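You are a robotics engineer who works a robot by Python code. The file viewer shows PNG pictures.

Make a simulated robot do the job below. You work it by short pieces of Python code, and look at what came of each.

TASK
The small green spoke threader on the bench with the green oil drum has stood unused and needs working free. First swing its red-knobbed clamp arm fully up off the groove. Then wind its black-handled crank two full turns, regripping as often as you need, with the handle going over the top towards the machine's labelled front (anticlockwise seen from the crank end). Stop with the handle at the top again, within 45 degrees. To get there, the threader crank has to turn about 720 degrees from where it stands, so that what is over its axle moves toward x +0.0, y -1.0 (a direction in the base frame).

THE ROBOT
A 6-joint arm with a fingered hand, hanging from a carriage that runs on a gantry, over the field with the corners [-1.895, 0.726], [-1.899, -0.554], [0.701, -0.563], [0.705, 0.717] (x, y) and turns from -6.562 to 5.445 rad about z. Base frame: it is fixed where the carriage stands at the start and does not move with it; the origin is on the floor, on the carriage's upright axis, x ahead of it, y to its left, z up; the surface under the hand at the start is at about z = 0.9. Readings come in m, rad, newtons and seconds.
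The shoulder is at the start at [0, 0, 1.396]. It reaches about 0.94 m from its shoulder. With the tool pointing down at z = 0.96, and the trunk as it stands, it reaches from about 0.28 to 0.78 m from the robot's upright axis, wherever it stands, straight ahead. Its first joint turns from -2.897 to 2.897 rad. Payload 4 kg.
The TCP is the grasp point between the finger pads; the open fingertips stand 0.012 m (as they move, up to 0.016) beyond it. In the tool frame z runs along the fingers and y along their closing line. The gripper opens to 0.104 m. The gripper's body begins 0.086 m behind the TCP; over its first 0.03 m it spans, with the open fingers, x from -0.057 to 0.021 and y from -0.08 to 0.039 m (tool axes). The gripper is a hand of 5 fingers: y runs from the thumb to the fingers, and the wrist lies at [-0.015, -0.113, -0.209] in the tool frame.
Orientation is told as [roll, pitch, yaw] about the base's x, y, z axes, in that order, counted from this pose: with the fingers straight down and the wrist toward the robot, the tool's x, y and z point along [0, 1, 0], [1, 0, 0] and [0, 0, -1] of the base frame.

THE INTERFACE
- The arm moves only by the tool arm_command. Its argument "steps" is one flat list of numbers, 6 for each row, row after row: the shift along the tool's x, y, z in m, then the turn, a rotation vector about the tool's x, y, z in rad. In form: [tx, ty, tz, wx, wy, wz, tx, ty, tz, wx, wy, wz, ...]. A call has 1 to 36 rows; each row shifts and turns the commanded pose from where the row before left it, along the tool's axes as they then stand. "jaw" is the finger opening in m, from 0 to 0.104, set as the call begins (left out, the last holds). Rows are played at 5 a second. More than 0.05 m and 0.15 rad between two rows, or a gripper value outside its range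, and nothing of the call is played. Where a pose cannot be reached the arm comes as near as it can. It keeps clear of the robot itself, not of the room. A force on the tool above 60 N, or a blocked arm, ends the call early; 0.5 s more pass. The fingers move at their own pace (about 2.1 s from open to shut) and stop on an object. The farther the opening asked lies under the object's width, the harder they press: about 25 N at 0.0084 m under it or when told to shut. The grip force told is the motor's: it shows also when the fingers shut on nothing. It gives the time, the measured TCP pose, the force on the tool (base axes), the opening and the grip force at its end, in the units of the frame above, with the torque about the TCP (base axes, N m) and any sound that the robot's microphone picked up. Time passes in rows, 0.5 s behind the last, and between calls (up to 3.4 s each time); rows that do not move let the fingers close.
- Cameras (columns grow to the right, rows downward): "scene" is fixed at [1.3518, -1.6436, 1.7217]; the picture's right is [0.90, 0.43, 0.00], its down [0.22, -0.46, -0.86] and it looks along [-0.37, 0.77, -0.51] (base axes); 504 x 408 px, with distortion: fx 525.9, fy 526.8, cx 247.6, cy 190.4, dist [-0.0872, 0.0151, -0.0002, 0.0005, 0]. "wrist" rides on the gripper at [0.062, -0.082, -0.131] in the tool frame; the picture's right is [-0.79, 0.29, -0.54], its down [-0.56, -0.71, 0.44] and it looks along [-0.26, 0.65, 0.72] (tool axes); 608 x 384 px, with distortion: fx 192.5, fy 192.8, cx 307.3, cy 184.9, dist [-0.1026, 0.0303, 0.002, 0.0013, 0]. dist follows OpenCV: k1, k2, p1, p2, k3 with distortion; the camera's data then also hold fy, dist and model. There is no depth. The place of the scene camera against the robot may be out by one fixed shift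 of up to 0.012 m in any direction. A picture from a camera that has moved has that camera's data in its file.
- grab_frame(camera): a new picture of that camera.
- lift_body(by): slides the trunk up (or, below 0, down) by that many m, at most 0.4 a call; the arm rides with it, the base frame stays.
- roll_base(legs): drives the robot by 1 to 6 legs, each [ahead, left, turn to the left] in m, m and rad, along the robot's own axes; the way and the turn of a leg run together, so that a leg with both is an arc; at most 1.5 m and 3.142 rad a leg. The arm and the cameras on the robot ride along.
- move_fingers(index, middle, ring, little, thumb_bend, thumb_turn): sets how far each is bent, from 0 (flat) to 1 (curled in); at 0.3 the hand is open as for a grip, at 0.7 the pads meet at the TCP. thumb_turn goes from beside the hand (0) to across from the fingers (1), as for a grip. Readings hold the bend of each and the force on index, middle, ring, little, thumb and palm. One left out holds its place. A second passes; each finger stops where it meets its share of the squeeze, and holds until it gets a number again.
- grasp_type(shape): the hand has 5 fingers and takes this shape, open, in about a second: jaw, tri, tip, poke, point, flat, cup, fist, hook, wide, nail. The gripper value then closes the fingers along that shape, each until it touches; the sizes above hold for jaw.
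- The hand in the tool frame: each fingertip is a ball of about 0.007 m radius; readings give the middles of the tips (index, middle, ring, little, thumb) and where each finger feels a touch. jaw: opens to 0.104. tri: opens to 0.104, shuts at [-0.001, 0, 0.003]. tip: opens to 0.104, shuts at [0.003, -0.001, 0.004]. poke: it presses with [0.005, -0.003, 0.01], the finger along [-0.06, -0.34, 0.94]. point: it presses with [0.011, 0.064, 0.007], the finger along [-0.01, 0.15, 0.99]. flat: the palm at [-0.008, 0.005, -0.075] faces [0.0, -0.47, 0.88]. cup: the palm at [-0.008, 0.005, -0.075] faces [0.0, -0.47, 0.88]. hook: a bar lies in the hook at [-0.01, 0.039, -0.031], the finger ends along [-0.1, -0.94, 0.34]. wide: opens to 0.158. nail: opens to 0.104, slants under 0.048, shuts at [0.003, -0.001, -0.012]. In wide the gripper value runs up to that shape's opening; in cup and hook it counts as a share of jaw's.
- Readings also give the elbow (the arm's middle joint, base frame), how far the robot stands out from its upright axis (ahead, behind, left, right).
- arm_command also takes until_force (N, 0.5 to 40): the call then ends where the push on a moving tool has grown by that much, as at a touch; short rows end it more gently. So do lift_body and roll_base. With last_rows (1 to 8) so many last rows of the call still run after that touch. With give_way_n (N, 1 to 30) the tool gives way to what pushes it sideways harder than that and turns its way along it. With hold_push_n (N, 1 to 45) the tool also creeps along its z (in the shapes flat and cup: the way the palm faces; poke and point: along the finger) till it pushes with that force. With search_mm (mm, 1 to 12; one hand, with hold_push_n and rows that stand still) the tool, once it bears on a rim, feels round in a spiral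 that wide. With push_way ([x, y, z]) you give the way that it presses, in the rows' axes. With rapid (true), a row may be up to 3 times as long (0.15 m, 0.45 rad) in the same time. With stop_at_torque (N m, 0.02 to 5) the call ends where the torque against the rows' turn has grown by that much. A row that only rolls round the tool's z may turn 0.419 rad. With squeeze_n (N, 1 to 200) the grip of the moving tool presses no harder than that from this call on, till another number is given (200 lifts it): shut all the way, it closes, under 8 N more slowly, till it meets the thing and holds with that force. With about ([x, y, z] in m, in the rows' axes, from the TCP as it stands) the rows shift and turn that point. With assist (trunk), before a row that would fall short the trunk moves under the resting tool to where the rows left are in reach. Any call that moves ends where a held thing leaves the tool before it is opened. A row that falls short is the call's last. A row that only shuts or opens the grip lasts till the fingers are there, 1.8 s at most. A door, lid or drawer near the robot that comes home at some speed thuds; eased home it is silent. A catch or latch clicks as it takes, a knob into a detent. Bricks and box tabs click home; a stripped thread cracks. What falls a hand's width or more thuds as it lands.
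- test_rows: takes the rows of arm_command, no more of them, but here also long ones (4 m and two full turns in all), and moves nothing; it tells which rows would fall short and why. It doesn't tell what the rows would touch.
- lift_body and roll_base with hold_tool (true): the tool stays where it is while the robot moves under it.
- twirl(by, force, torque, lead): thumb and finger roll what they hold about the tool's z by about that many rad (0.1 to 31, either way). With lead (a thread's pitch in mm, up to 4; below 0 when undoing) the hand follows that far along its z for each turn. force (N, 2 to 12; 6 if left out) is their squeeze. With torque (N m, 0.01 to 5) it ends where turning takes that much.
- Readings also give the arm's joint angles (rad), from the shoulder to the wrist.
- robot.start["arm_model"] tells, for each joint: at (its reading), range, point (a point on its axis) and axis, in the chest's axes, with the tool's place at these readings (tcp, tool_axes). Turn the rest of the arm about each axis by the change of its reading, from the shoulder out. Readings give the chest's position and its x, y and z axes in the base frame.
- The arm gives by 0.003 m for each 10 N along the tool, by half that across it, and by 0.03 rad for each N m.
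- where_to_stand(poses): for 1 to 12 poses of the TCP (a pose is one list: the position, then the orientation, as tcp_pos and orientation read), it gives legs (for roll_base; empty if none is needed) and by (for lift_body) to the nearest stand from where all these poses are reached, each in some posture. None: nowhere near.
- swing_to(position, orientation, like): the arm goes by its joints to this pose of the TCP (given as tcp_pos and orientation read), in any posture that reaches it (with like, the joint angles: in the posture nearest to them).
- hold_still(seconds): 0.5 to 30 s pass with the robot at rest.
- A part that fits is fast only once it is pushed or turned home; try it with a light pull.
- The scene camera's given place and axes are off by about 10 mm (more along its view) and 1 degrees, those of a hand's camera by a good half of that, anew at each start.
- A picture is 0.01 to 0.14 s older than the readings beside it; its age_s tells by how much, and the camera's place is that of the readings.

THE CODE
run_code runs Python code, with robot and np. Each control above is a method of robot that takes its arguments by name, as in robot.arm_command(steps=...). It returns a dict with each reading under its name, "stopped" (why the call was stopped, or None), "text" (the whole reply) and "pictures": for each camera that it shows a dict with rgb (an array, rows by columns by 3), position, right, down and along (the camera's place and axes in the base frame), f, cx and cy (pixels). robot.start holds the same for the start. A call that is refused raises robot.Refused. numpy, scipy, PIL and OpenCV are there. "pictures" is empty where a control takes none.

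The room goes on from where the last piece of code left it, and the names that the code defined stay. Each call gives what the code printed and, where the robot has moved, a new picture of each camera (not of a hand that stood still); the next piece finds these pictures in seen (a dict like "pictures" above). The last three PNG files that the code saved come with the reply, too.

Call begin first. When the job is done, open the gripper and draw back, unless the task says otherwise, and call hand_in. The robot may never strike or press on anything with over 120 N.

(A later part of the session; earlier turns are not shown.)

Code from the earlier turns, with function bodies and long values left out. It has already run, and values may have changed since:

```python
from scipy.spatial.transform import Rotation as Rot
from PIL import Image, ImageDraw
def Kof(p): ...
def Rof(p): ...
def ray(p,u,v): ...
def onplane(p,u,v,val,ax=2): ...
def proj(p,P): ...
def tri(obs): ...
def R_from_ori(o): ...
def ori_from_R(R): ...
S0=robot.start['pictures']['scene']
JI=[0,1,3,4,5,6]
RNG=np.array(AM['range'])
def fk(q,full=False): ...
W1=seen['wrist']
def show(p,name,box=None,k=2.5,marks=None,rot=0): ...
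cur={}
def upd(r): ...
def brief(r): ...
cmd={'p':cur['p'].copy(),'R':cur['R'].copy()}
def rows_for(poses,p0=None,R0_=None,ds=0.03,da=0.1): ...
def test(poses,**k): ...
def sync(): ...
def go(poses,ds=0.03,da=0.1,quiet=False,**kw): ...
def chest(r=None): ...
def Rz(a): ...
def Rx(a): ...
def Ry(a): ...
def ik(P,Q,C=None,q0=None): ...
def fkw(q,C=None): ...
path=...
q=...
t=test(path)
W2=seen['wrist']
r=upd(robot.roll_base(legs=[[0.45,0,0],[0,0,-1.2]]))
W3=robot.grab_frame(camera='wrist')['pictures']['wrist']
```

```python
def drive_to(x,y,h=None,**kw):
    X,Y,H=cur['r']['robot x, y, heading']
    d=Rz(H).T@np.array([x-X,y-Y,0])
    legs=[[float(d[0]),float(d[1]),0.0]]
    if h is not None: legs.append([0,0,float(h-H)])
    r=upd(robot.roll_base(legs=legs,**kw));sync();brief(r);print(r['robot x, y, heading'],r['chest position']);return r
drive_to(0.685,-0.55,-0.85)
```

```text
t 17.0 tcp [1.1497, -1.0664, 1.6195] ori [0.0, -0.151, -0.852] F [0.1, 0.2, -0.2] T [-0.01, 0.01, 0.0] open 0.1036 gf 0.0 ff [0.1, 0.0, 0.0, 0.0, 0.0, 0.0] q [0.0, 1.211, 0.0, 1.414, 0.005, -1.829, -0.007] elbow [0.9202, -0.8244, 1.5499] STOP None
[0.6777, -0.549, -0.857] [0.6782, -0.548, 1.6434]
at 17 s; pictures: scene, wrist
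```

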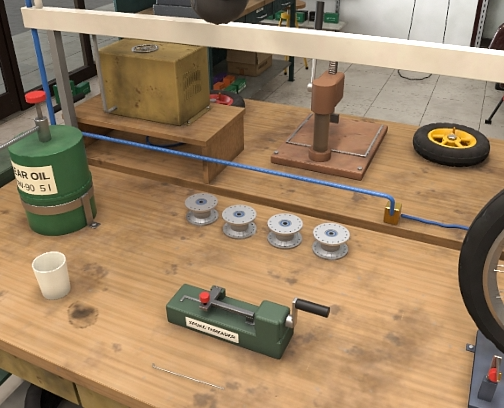

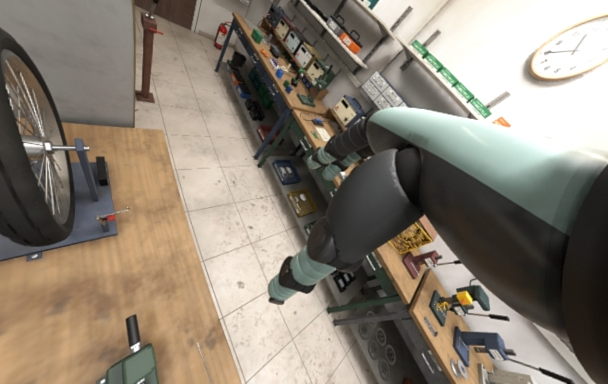

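```python
W4=seen['wrist']
def margin(q): return np.min(np.minimum(q[JI]-RNG[JI,0],RNG[JI,1]-q[JI]))
c0,A0=chest()
for zs in (1.64,1.56,1.5):
    C=(np.array([c0[0],c0[1],zs]),A0)
    print('shoulder',zs)
    for name,Q in [('yaw-90',R_from_ori([0,0,-1.571])),('yaw-90 lean+x',Ry(0.3)@R_from_ori([0,0,-1.571])),('yaw-90 lean-x',Ry(-0.3)@R_from_ori([0,0,-1.571])),('yaw-90 rollA',Rx(-0.3)@R_from_ori([0,0,-1.571])),('yaw-90 rollB',Rx(0.3)@R_from_ori([0,0,-1.571]))]:
        out=[]
        for th in (0,90,180,270):
            P=np.array([1.17,-0.945,0.99])+0.055*np.array([0,-np.sin(np.radians(th)),np.cos(np.radians(th))])
            q,e=ik(P,Q,C,[0,0.3,0,1,0,-0.7,0]);out.append((round(e,3),np.round(q[JI],2)))
        print(' ',name,*out)
    for name,Q in [('knob yaw0',R_from_ori([0,0,0])),('knob yaw-90',R_from_ori([0,0,-1.571]))]:
        for P in ([0.94,-0.96,0.99],[0.94,-0.89,1.04]):
            q,e=ik(P,Q,C,[0,0.3,0,1,0,-0.7,0]);print(' ',name,round(e,3),np.round(q[JI],2),fkw(q,C)[2][2])
```

```text
shoulder 1.64
  yaw-90 (np.float64(0.0), array([-0.42,  0.75,  0.49,  0.83, -0.73,  0.42])) (np.float64(0.032), array([-0.28,  0.82,  0.19,  0.53, -0.47,  0.6 ])) (np.float64(0.042), array([-0.35,  0.73,  0.19,  0.52, -0.42,  0.71])) (np.float64(0.002), array([-0.5 ,  0.8 ,  0.15,  0.72, -0.56,  0.7 ]))
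  yaw-90 lean+x (np.float64(0.033), array([-0.45,  0.93,  0.11,  0.86, -0.66,  0.36])) (np.float64(0.067), array([-0.33,  0.85,  0.17,  0.66, -0.54,  0.4 ])) (np.float64(0.076), array([-0.4 ,  0.77,  0.17,  0.64, -0.51,  0.52])) (np.float64(0.041), array([-0.53,  0.84,  0.12,  0.82, -0.64,  0.5 ]))
  yaw-90 lean-x (np.float64(0.0), array([-0.34,  0.45,  0.98,  0.6 , -0.76,  0.59])) (np.float64(0.003), array([-0.22,  0.77,  0.21,  0.37, -0.33,  0.8 ])) (np.float64(0.017), array([-0.3 ,  0.68,  0.21,  0.38, -0.25,  0.89])) (np.float64(0.0), array([-0.45,  0.42,  0.86,  0.61, -0.64,  0.74]))
  yaw-90 rollA (np.float64(0.004), array([-0.53,  0.81,  0.17,  0.94, -0.34,  0.6 ])) (np.float64(0.04), array([-0.37,  0.75,  0.2 ,  0.7 , -0.23,  0.61])) (np.float64(0.055), array([-0.44,  0.67,  0.2 ,  0.69, -0.22,  0.71])) (np.float64(0.019), array([-0.61,  0.72,  0.17,  0.91, -0.33,  0.73]))
  yaw-90 rollB (np.float64(0.0), array([-0.29,  0.86,  0.35,  0.52, -0.95,  0.54])) (np.float64(0.04), array([-0.18,  0.86,  0.2 ,  0.31, -0.69,  0.65])) (np.float64(0.046), array([-0.25,  0.77,  0.2 ,  0.3 , -0.62,  0.74])) (np.float64(0.001), array([-0.36,  0.85,  0.17,  0.44, -0.8 ,  0.72]))
  knob yaw0 0.0 [ 0.53  0.41  0.89 -1.08 -0.84 -0.4 ] [ 0.7114 -0.7291  1.3102]
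  knob yaw0 0.0 [ 0.52  0.22  1.37 -1.4  -0.93  0.03] [ 0.7011 -0.6651  1.2816]
  knob yaw-90 0.0 [-0.11  0.13  1.32  0.72 -0.84  0.13] [ 0.7413 -0.6064  1.2722]
  knob yaw-90 0.0 [-0.32  0.03  1.62  1.13 -0.96 -0.12] [ 0.719  -0.5722  1.2653]
shoulder 1.56
  yaw-90 (np.float64(0.0), array([-0.45,  0.71,  0.84,  1.13, -0.92,  0.03])) (np.float64(0.0), array([-0.32,  0.91,  0.24,  0.71, -0.65,  0.46])) (np.float64(0.004), array([-0.4 ,  0.85,  0.16,  0.68, -0.56,  0.61])) (np.float64(0.0), array([-0.54,  0.62,  0.8 ,  1.09, -0.87,  0.21]))
  yaw-90 lean+x (np.float64(0.012), array([-0.48,  1.07,  0.05,  1.03, -0.74,  0.21])) (np.float64(0.039), array([-0.36,  0.97,  0.12,  0.82, -0.64,  0.29])) (np.float64(0.043), array([-0.44,  0.88,  0.13,  0.8 , -0.62,  0.41])) (np.float64(0.015), array([-0.56,  0.98,  0.06,  1.  , -0.73,  0.35]))
  yaw-90 lean-x (np.float64(0.0), array([-0.37,  0.46,  1.25,  0.83, -0.96,  0.33])) (np.float64(0.0), array([-0.24,  0.55,  0.91,  0.52, -0.77,  0.56])) (np.float64(0.0), array([-0.34,  0.48,  0.84,  0.54, -0.66,  0.67])) (np.float64(0.0), array([-0.47,  0.37,  1.2 ,  0.81, -0.87,  0.48]))
  yaw-90 rollA (np.float64(0.0), array([-0.55,  0.64,  0.82,  1.19, -0.59,  0.13])) (np.float64(0.005), array([-0.42,  0.86,  0.17,  0.87, -0.33,  0.52])) (np.float64(0.016), array([-0.51,  0.77,  0.18,  0.87, -0.31,  0.64])) (np.float64(0.0), array([-0.65,  0.62,  0.63,  1.17, -0.53,  0.36]))
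  yaw-90 rollB (np.float64(0.0), array([-0.33,  0.81,  0.71,  0.95, -1.2 ,  0.11])) (np.float64(0.01), array([-0.2 ,  0.99,  0.17,  0.41, -0.87,  0.56])) (np.float64(0.009), array([-0.27,  0.9 ,  0.18,  0.41, -0.81,  0.65])) (np.float64(0.0), array([-0.41,  0.69,  0.77,  0.88, -1.16,  0.26]))
  knob yaw0 0.0 [ 0.55  0.42  1.17 -1.43 -0.93  0.03] [ 0.7086 -0.7335  1.2324]
  knob yaw0 0.037 [ 0.49  0.16  1.68 -1.47 -0.95  0.25] [ 0.6996 -0.6424  1.1949]
  knob yaw-90 0.0 [-0.15  0.15  1.57  1.04 -1.01 -0.21] [ 0.7496 -0.6087  1.1941]
  knob yaw-90 0.011 [-0.33  0.08  1.84  1.47 -1.03 -0.53] [ 0.7364 -0.5819  1.1884]
shoulder 1.5
  yaw-90 (np.float64(0.0), array([-0.46,  0.76,  0.96,  1.37, -0.97, -0.24])) (np.float64(0.0), array([-0.35,  0.8 ,  0.68,  0.96, -0.87,  0.13])) (np.float64(0.0), array([-0.43,  0.71,  0.67,  0.94, -0.83,  0.27])) (np.float64(0.0), array([-0.55,  0.65,  0.97,  1.33, -0.94, -0.08]))
  yaw-90 lean+x (np.float64(0.001), array([-0.49,  1.16,  0.03,  1.17, -0.79,  0.07])) (np.float64(0.023), array([-0.38,  1.07,  0.08,  0.94, -0.7 ,  0.19])) (np.float64(0.024), array([-0.46,  0.98,  0.09,  0.92, -0.69,  0.31])) (np.float64(0.001), array([-0.58,  1.07,  0.03,  1.14, -0.79,  0.22]))
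  yaw-90 lean-x (np.float64(0.0), array([-0.39,  0.52,  1.36,  1.09, -1.06,  0.05])) (np.float64(0.0), array([-0.26,  0.54,  1.12,  0.67, -0.94,  0.39])) (np.float64(0.0), array([-0.35,  0.44,  1.1 ,  0.68, -0.85,  0.5 ])) (np.float64(0.0), array([-0.49,  0.4 ,  1.36,  1.04, -0.98,  0.22]))
  yaw-90 rollA (np.float64(0.0), array([-0.56,  0.65,  1.02,  1.34, -0.65, -0.12])) (np.float64(0.0), array([-0.44,  0.72,  0.68,  1.06, -0.55,  0.19])) (np.float64(0.0), array([-0.54,  0.7 ,  0.52,  1.05, -0.48,  0.38])) (np.float64(0.0), array([-0.66,  0.59,  0.93,  1.34, -0.61,  0.06]))
  yaw-90 rollB (np.float64(0.0), array([-0.35,  0.89,  0.76,  1.28, -1.26, -0.23])) (np.float64(0.0), array([-0.23,  0.95,  0.46,  0.66, -1.11,  0.3 ])) (np.float64(0.0), array([-0.3 ,  0.8 ,  0.57,  0.68, -1.09,  0.37])) (np.float64(0.0), array([-0.43,  0.75,  0.86,  1.25, -1.24, -0.1 ]))
  knob yaw0 0.032 [ 0.53  0.38  1.39 -1.47 -0.94  0.19] [ 0.7101 -0.719   1.1647]
  knob yaw0 0.066 [ 0.48  0.11  1.9  -1.47 -0.96  0.36] [ 0.6967 -0.6249  1.1307]
  knob yaw-90 0.0 [-0.18  0.24  1.69  1.42 -1.08 -0.62] [ 0.7754 -0.6265  1.1436]
  knob yaw-90 0.0 [ 0.12  0.16  2.02 -1.44 -1.92  1.93] [ 0.7314 -0.6273  1.1346]
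at 17 s; pictures: none, as the robot has not moved
```

```python
def check(poses,n=4,C=None):
    q=None;p=cmd['p'];R=cmd['R'];worst=0;mm=9
    for P,Q in poses:
        Q=R if Q is None else Q;P=np.array(P,float)
        w=Rot.from_matrix(R.T@Q).as_rotvec()
        for i in range(1,n+1):
            q,e=ik(p+(P-p)*i/n,R@Rot.from_rotvec(w*i/n).as_matrix(),C,q);worst=max(worst,e);mm=min(mm,margin(q))
        p=P;R=Q
        print('  q',np.round(q[JI],2),'elbow',fkw(q,C)[2][2],'wrist',fkw(q,C)[2][4])
    print('worst',round(worst,4),'margin',round(mm,3));return worst<0.002
path=[([1.08,-1.04,1.42],R_from_ori([0,-0.05,-0.85])),([0.96,-1.0,1.2],R_from_ori([0,0,-0.85]))]
if check(path):
    t=test(path)
    if t['text'].startswith('every'): go(path)
```

```text
q [ 0.05  0.75  1.73  0.16 -1.78 -0.19] elbow [ 0.8538 -0.7695  1.3929] wrist [ 0.9871 -0.957   1.6233]
  q [ 0.04  0.43  1.72  1.47 -1.58 -1.5 ] elbow [ 0.798  -0.6968  1.3176] wrist [ 0.8836 -0.9271  1.4258]
worst 0.0174 margin 0.0
at 17 s; pictures: none, as the robot has not moved
```

```python
def swing(P,Q,q0=None,do=True):
    q,e=ik(P,Q,q0=q0 if q0 is not None else [0,0.3,0,1.2,0,-0.8,0]);print('q',np.round(q,2),'err',round(e,4))
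    qa=np.array(cur['r']['joint angles'])
    for s in (0.25,0.5,0.75,1):
        p,R,pts=fkw(qa+(q-qa)*s);print('   tcp',p,'elbow',pts[2],'wrist',pts[4])
    if e>0.002 or not do: return None
    r=upd(robot.swing_to(position=list(map(float,P)),orientation=list(map(float,ori_from_R(Q))),like=q.tolist()))
    cmd['p']=np.array(P,float);cmd['R']=Q
    if r['stopped']: sync()
    brief(r);return r
def grab(c='wrist'): return robot.grab_frame(camera=c)['pictures'][c]
Q=R_from_ori([0,-0.1,-0.85])
swing([0.96,-1.02,1.14],Q)
V=[grab()]
show(V[0],'v.png')
```

```text
q [ 0.37  0.2   0.    1.67 -0.56 -1.09  0.23] err 0.0
   tcp [ 1.1089 -1.1122  1.4881] elbow [ 0.8703 -0.8152  1.458 ] wrist [ 1.0183 -1.0026  1.6795]
   tcp [ 1.058  -1.1199  1.3595] elbow [ 0.8161 -0.7827  1.3816] wrist [ 0.9736 -1.0083  1.5525]
   tcp [ 1.0056 -1.0887  1.2407] elbow [ 0.7623 -0.7273  1.3218] wrist [ 0.9181 -0.9836  1.4361]
   tcp [ 0.96 -1.02  1.14] elbow [ 0.716  -0.6526  1.2825] wrist [ 0.8605 -0.9295  1.3368]
t 20.3 tcp [0.9596, -1.0208, 1.1401] ori [0.001, -0.1, -0.852] F [-0.9, -0.3, -0.2] T [0.0, -0.01, 0.0] open 0.1036 gf 0.0 ff [0.1, 0.0, 0.1, 0.0, 0.0, 0.1] q [0.37, 0.199, 0.0, 1.662, -0.562, -1.086, 0.227] elbow [0.7151, -0.6526, 1.2831] STOP None
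at 20 s; pictures: scene, wrist, v.png
```

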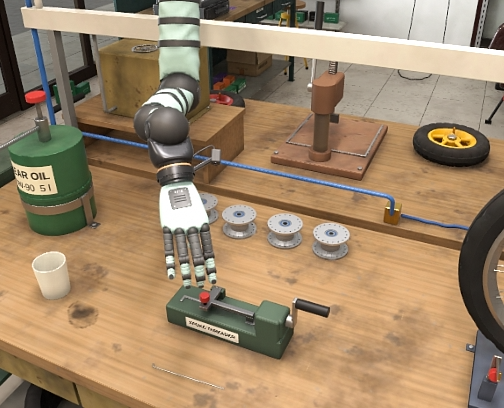

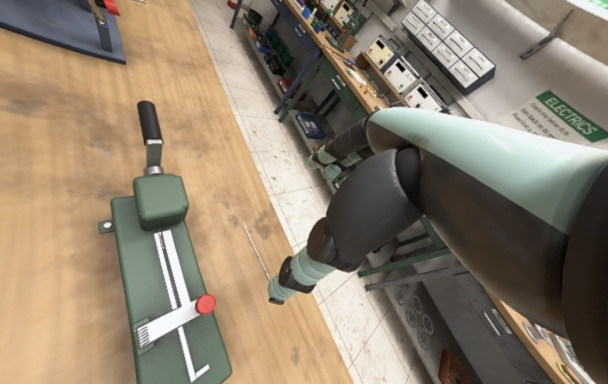

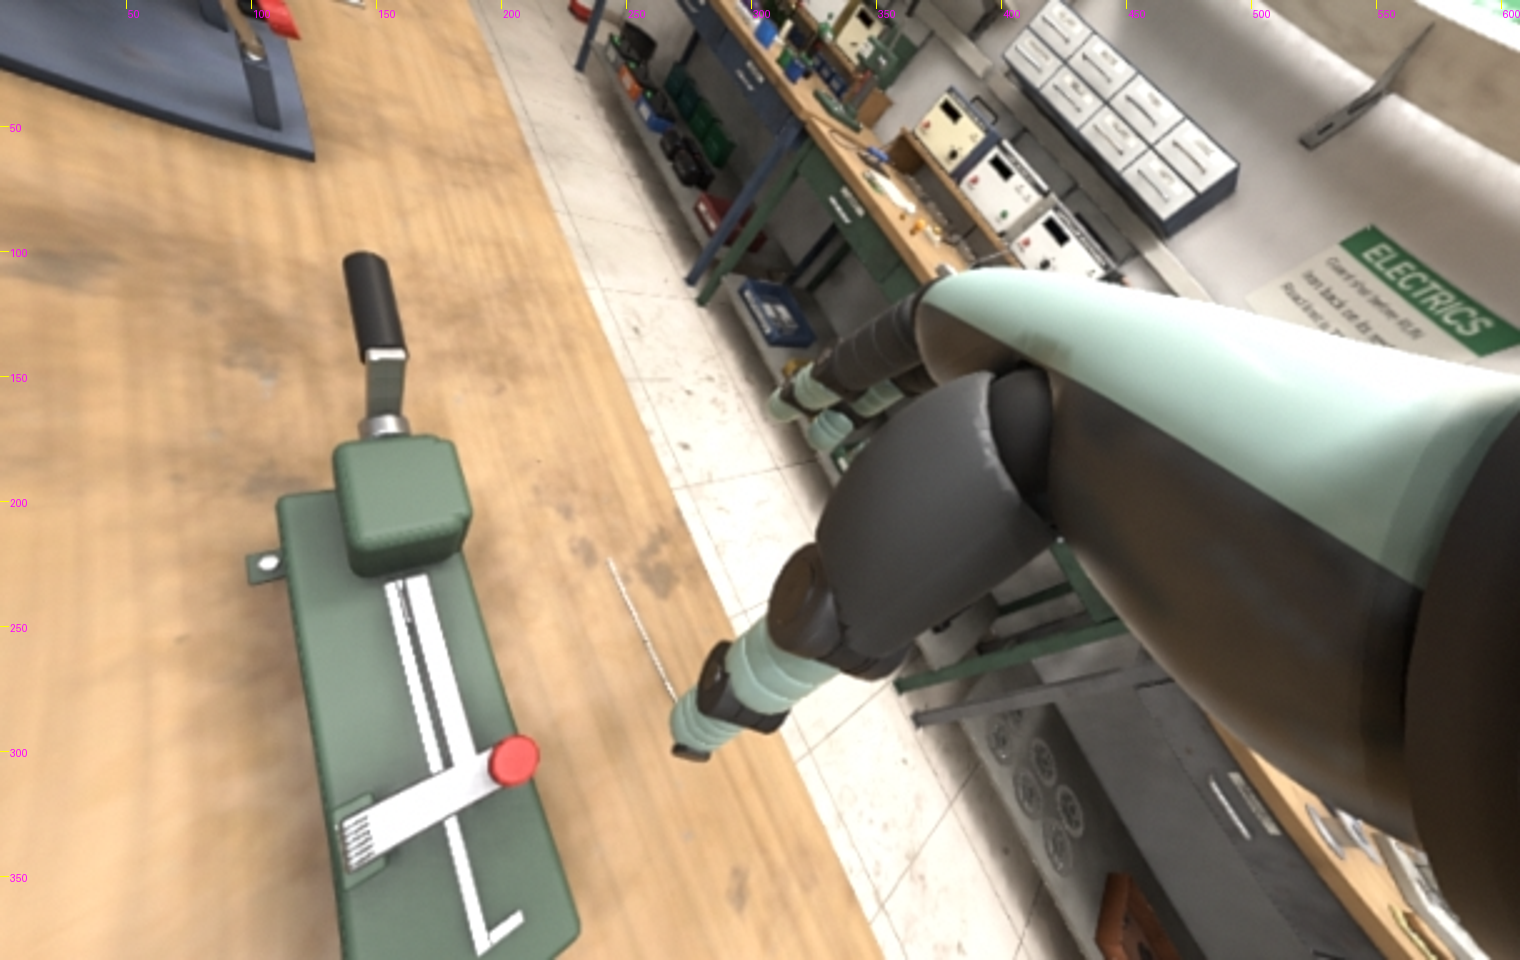

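```python
views=[([0.89,-1.02,1.07],[0,0,-0.85]),([0.87,-1.0,1.08],[0,0,-1.5]),([0.93,-1.05,1.06],[0,-0.15,-0.1]),([1.10,-1.04,1.10],[0,-0.2,-0.5]),([1.08,-0.98,1.11],[0,0,-1.57])]
for P,o in views: 
    q,e=ik(P,R_from_ori(o),q0=[0,0.3,0,1.2,0,-0.8,0]);print(np.round(q,2),round(e,4),fkw(q)[2][2])
print(check([(P,R_from_ori(o)) for P,o in views],n=6))
print(tri([(V[0],205.5,304),(W3,222,202),(W1,427,254.5)]))
```

```text
[ 0.52  0.17  0.    1.52 -0.62 -1.03  0.12] 0.0 [ 0.6982 -0.6478  1.2797]
[ 0.13  0.08  0.    1.67  0.67 -1.07 -0.19] 0.0 [ 0.7158 -0.6042  1.2718]
[ 0.64  0.63  0.    0.66 -1.16 -0.69 -0.36] 0.0 [ 0.6963 -0.8002  1.3628]
[ 0.22  0.47  0.    1.09 -0.57 -0.71 -0.01] 0.0 [ 0.7741 -0.726   1.3244]
[-0.31  0.5   0.    1.15  1.13 -0.97 -0.13] 0.0 [ 0.8612 -0.6596  1.3324]
  q [ 0.52  0.17  1.52 -0.62 -1.03  0.12] elbow [ 0.6982 -0.6478  1.2797] wrist [ 0.8039 -0.9447  1.2792]
  q [ 0.13  0.08  1.67  0.67 -1.07 -0.19] elbow [ 0.7158 -0.6042  1.2718] wrist [ 0.847  -0.8879  1.2892]
  q [ 0.64  0.63  0.66 -1.16 -0.69 -0.36] elbow [ 0.6963 -0.8002  1.3628] wrist [ 0.7858 -1.0506  1.2499]
  q [ 0.22  0.47  1.09 -0.57 -0.71 -0.01] elbow [ 0.7741 -0.726   1.3244] wrist [ 0.9588 -0.98    1.2825]
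  q [-0.31  0.5   1.15  1.13 -0.97 -0.13] elbow [ 0.8612 -0.6596  1.3324] wrist [ 1.0649 -0.8666  1.3192]
worst 0.0 margin 0.311
True
(array([ 0.9451, -0.9581,  0.9887]), [0.0081, 0.0088, 0.0058])
at 20 s; pictures: none, as the robot has not moved
```

```python
SV=[grab('scene')];RV=[cur['r']]
for P,o in views:
    r=go([(P,R_from_ori(o))])
    if r['stopped']: break
    robot.hold_still(seconds=0.5)
    V.append(grab());SV.append(grab('scene'));RV.append(r)
im=Image.new('RGB',(608*3,384*2))
for i,v in enumerate(V): im.paste(Image.fromarray(v['rgb']),(608*(i%3),384*(i//3)))
im.save('all.png')
```

```text
t 21.6 tcp [0.8897, -1.0194, 1.0685] ori [0.001, -0.002, -0.85] F [-0.5, -0.4, 0.2] T [0.01, 0.0, -0.04] open 0.1036 gf 0.0 ff [0.0, 0.1, 0.0, 0.0, 0.0, 0.0] q [0.52, 0.171, 0.0, 1.515, -0.616, -1.021, 0.11] elbow [0.6993, -0.6488, 1.2784] STOP None
    ["joints allow a turn about the tool's z of: [1.396, -1.222]"]
t 23.9 tcp [0.8703, -1.0004, 1.0803] ori [0.001, -0.006, -1.502] F [-0.4, -0.3, 0.3] T [0.02, 0.0, 0.02] open 0.1036 gf 0.0 ff [0.1, 0.0, 0.0, 0.0, 0.0, 0.1] q [0.129, 0.077, 0.0, 1.667, 0.665, -1.063, -0.173] elbow [0.7167, -0.6023, 1.2735] STOP None
    ["joints allow a turn about the tool's z of: [0.524, -0.175]"]
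t 27.8 tcp [0.9303, -1.0504, 1.0584] ori [0.002, -0.155, -0.099] F [-0.2, -0.3, -0.4] T [-0.03, 0.0, 0.0] open 0.1036 gf 0.0 ff [0.0, 0.1, 0.1, 0.0, 0.0, 0.0] q [0.646, 0.637, 0.0, 0.642, -1.15, -0.686, -0.375] elbow [0.6971, -0.8031, 1.3654] STOP None
    ["joints allow a turn about the tool's z of: [2.793, -0.175]"]
t 29.9 tcp [1.0999, -1.0379, 1.1012] ori [0.001, -0.196, -0.503] F [0.4, 0.2, -0.1] T [0.04, 0.03, -0.03] open 0.1036 gf 0.0 ff [0.0, 0.1, 0.0, 0.1, 0.0, 0.1] q [0.218, 0.461, 0.0, 1.098, -0.564, -0.719, -0.009] elbow [0.7733, -0.7237, 1.3252] STOP None
    ["joints allow a turn about the tool's z of: [1.745, -0.524]"]
t 33.0 tcp [1.0787, -0.9776, 1.1088] ori [0.001, 0.0, -1.57] F [0.1, -1.0, -1.1] T [0.0, -0.04, 0.02] open 0.1036 gf 0.0 ff [0.0, 0.0, 0.0, 0.0, 0.0, 0.0] q [-0.309, 0.497, 0.0, 1.162, 1.129, -0.969, -0.133] elbow [0.8606, -0.6582, 1.3321] STOP None
    ["joints allow a turn about the tool's z of: [0.698, -1.92]"]
at 33 s; pictures: scene, wrist, all.png
```

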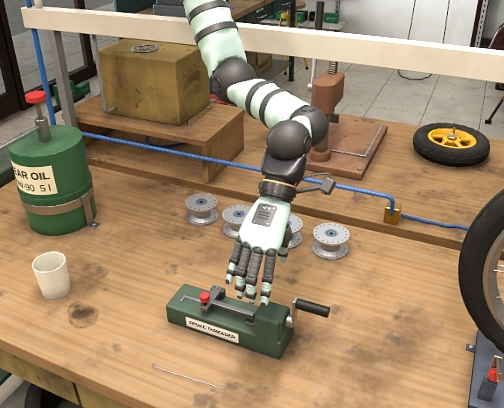

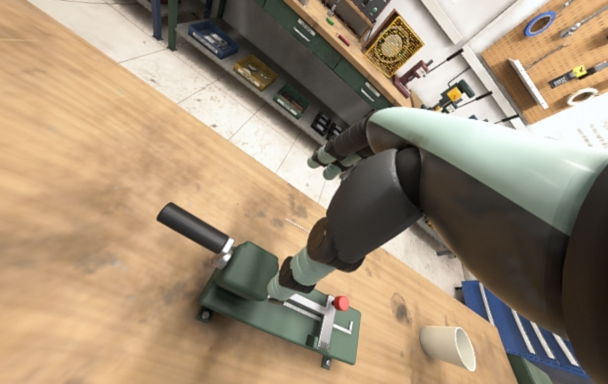

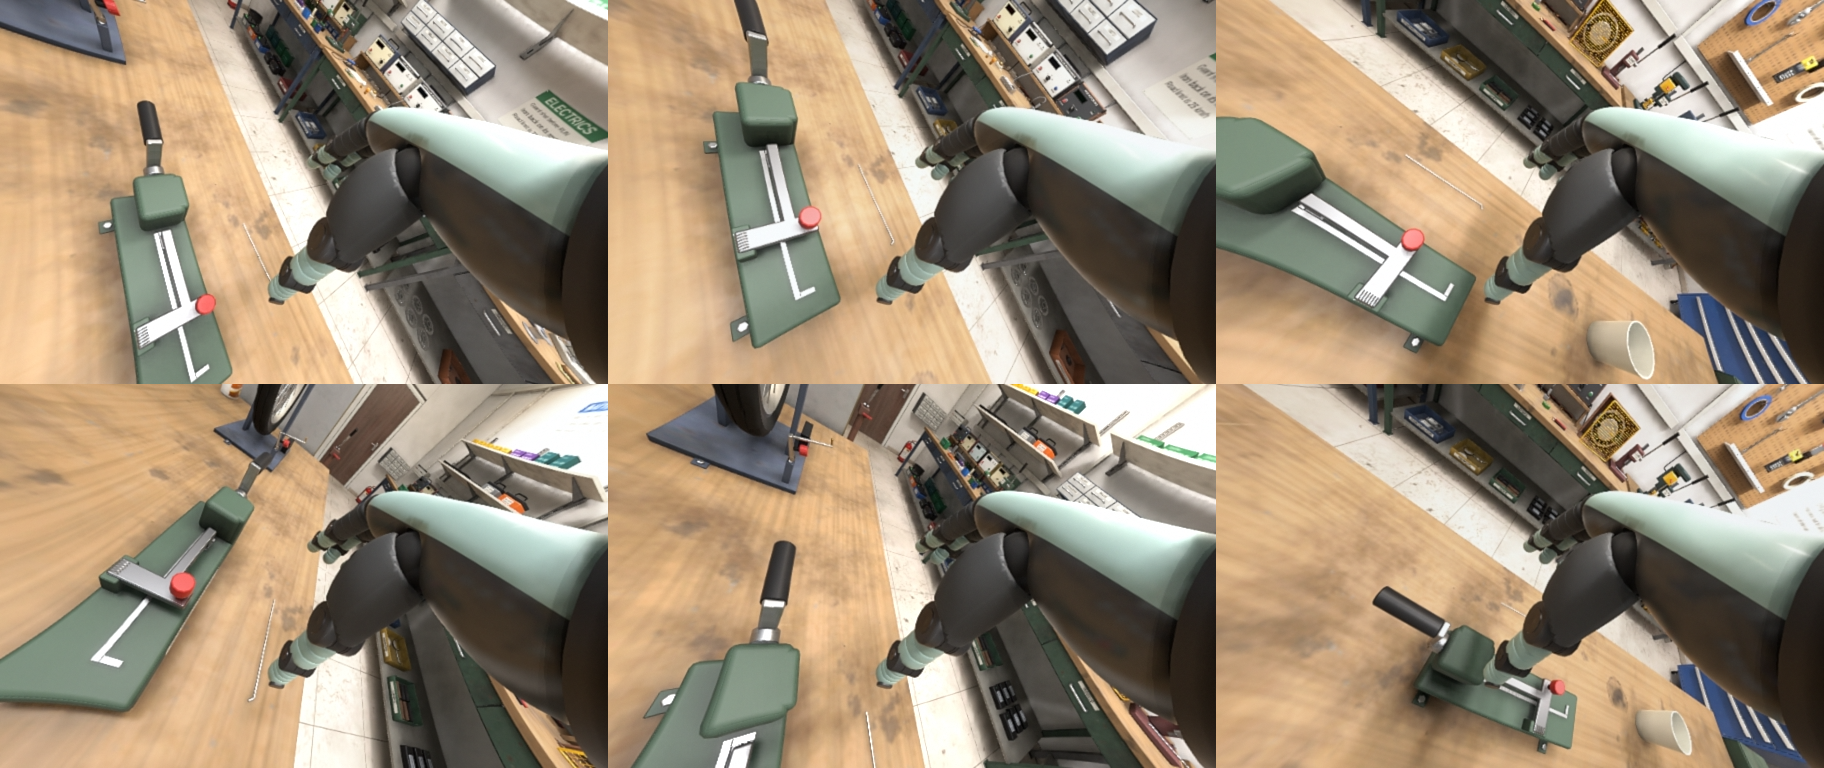

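```python
show(V[1],'a.png',(80,0,300,360),4)
show(V[2],'b.png',(0,100,300,370),4.5)
show(V[3],'c.png',(0,50,300,340),4.5)
```

```text
at 33 s; pictures: a.png, b.png, c.png
```

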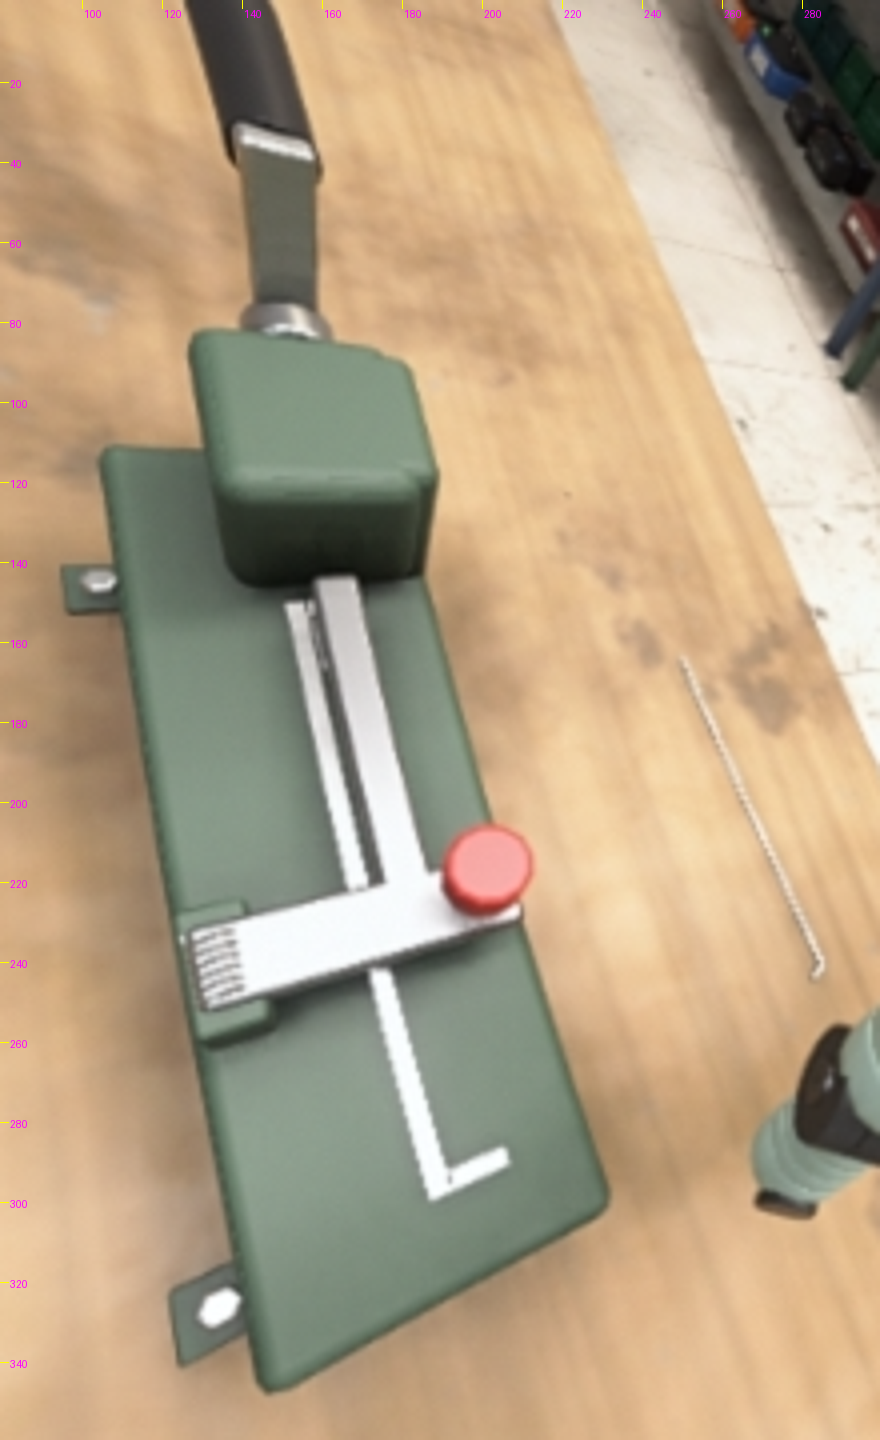

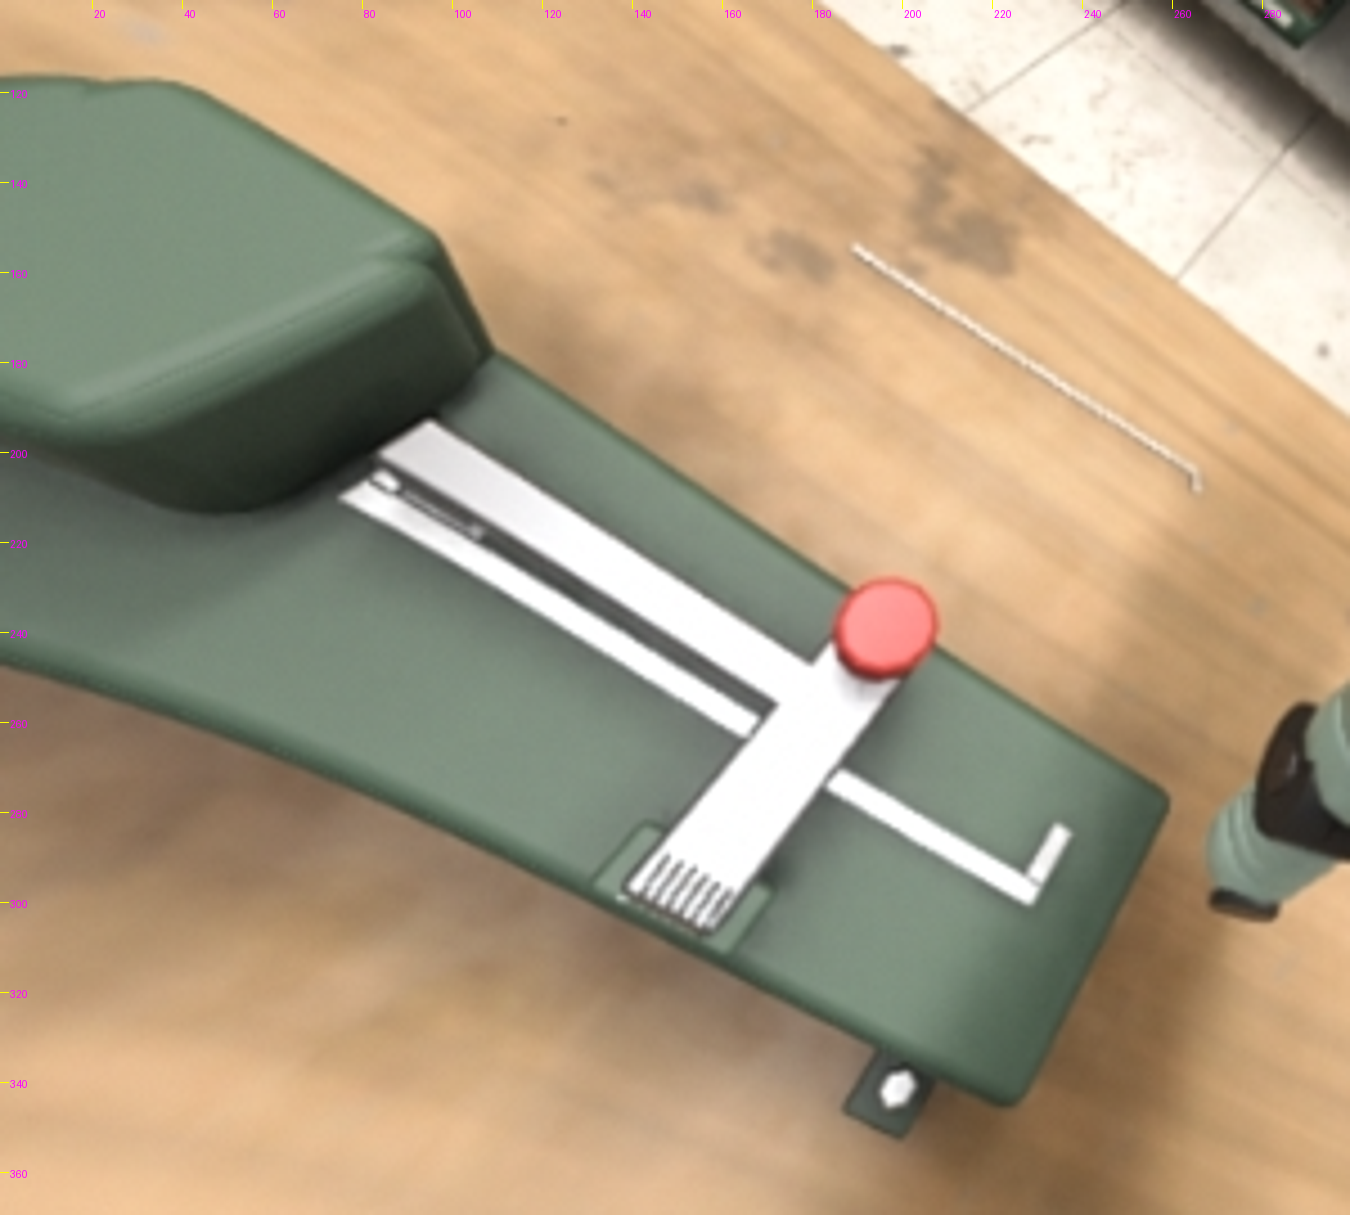

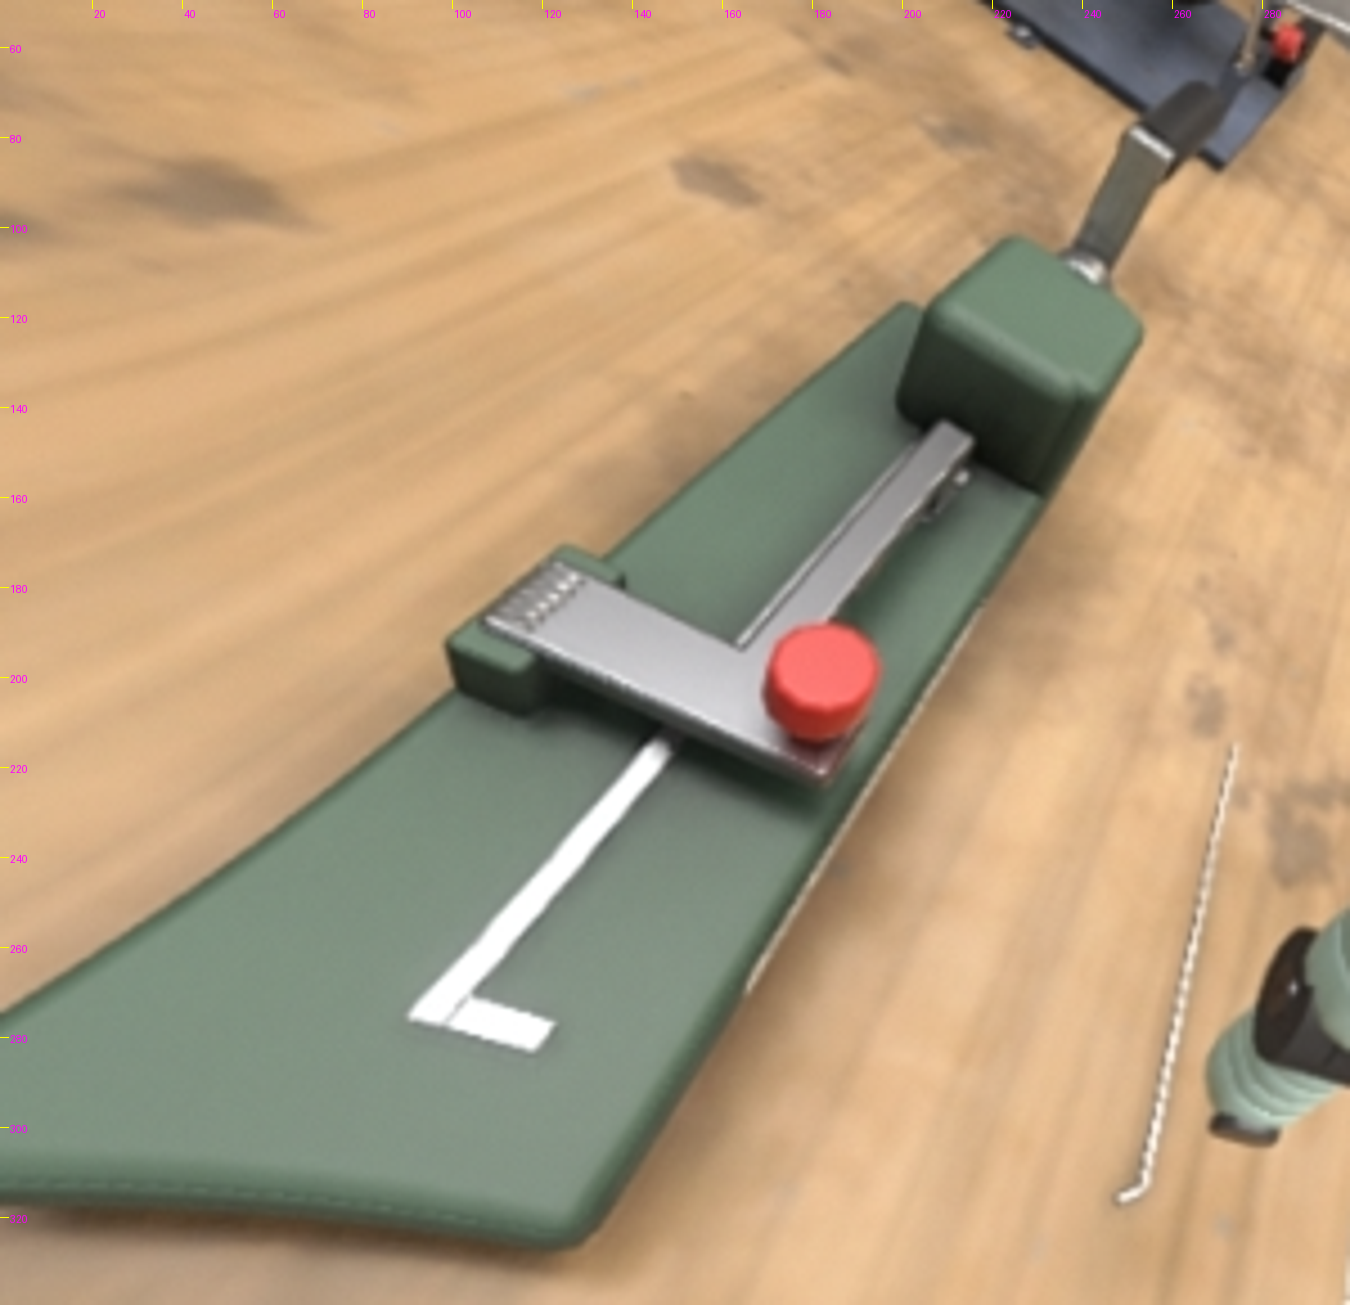

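```python
show(V[0],'a.png',(80,90,300,384),4.5)
show(V[4],'b.png',(20,60,300,384),4)
show(V[5],'c.png',(140,180,380,384),6)
```

```text
at 33 s; pictures: a.png, b.png, c.png
```

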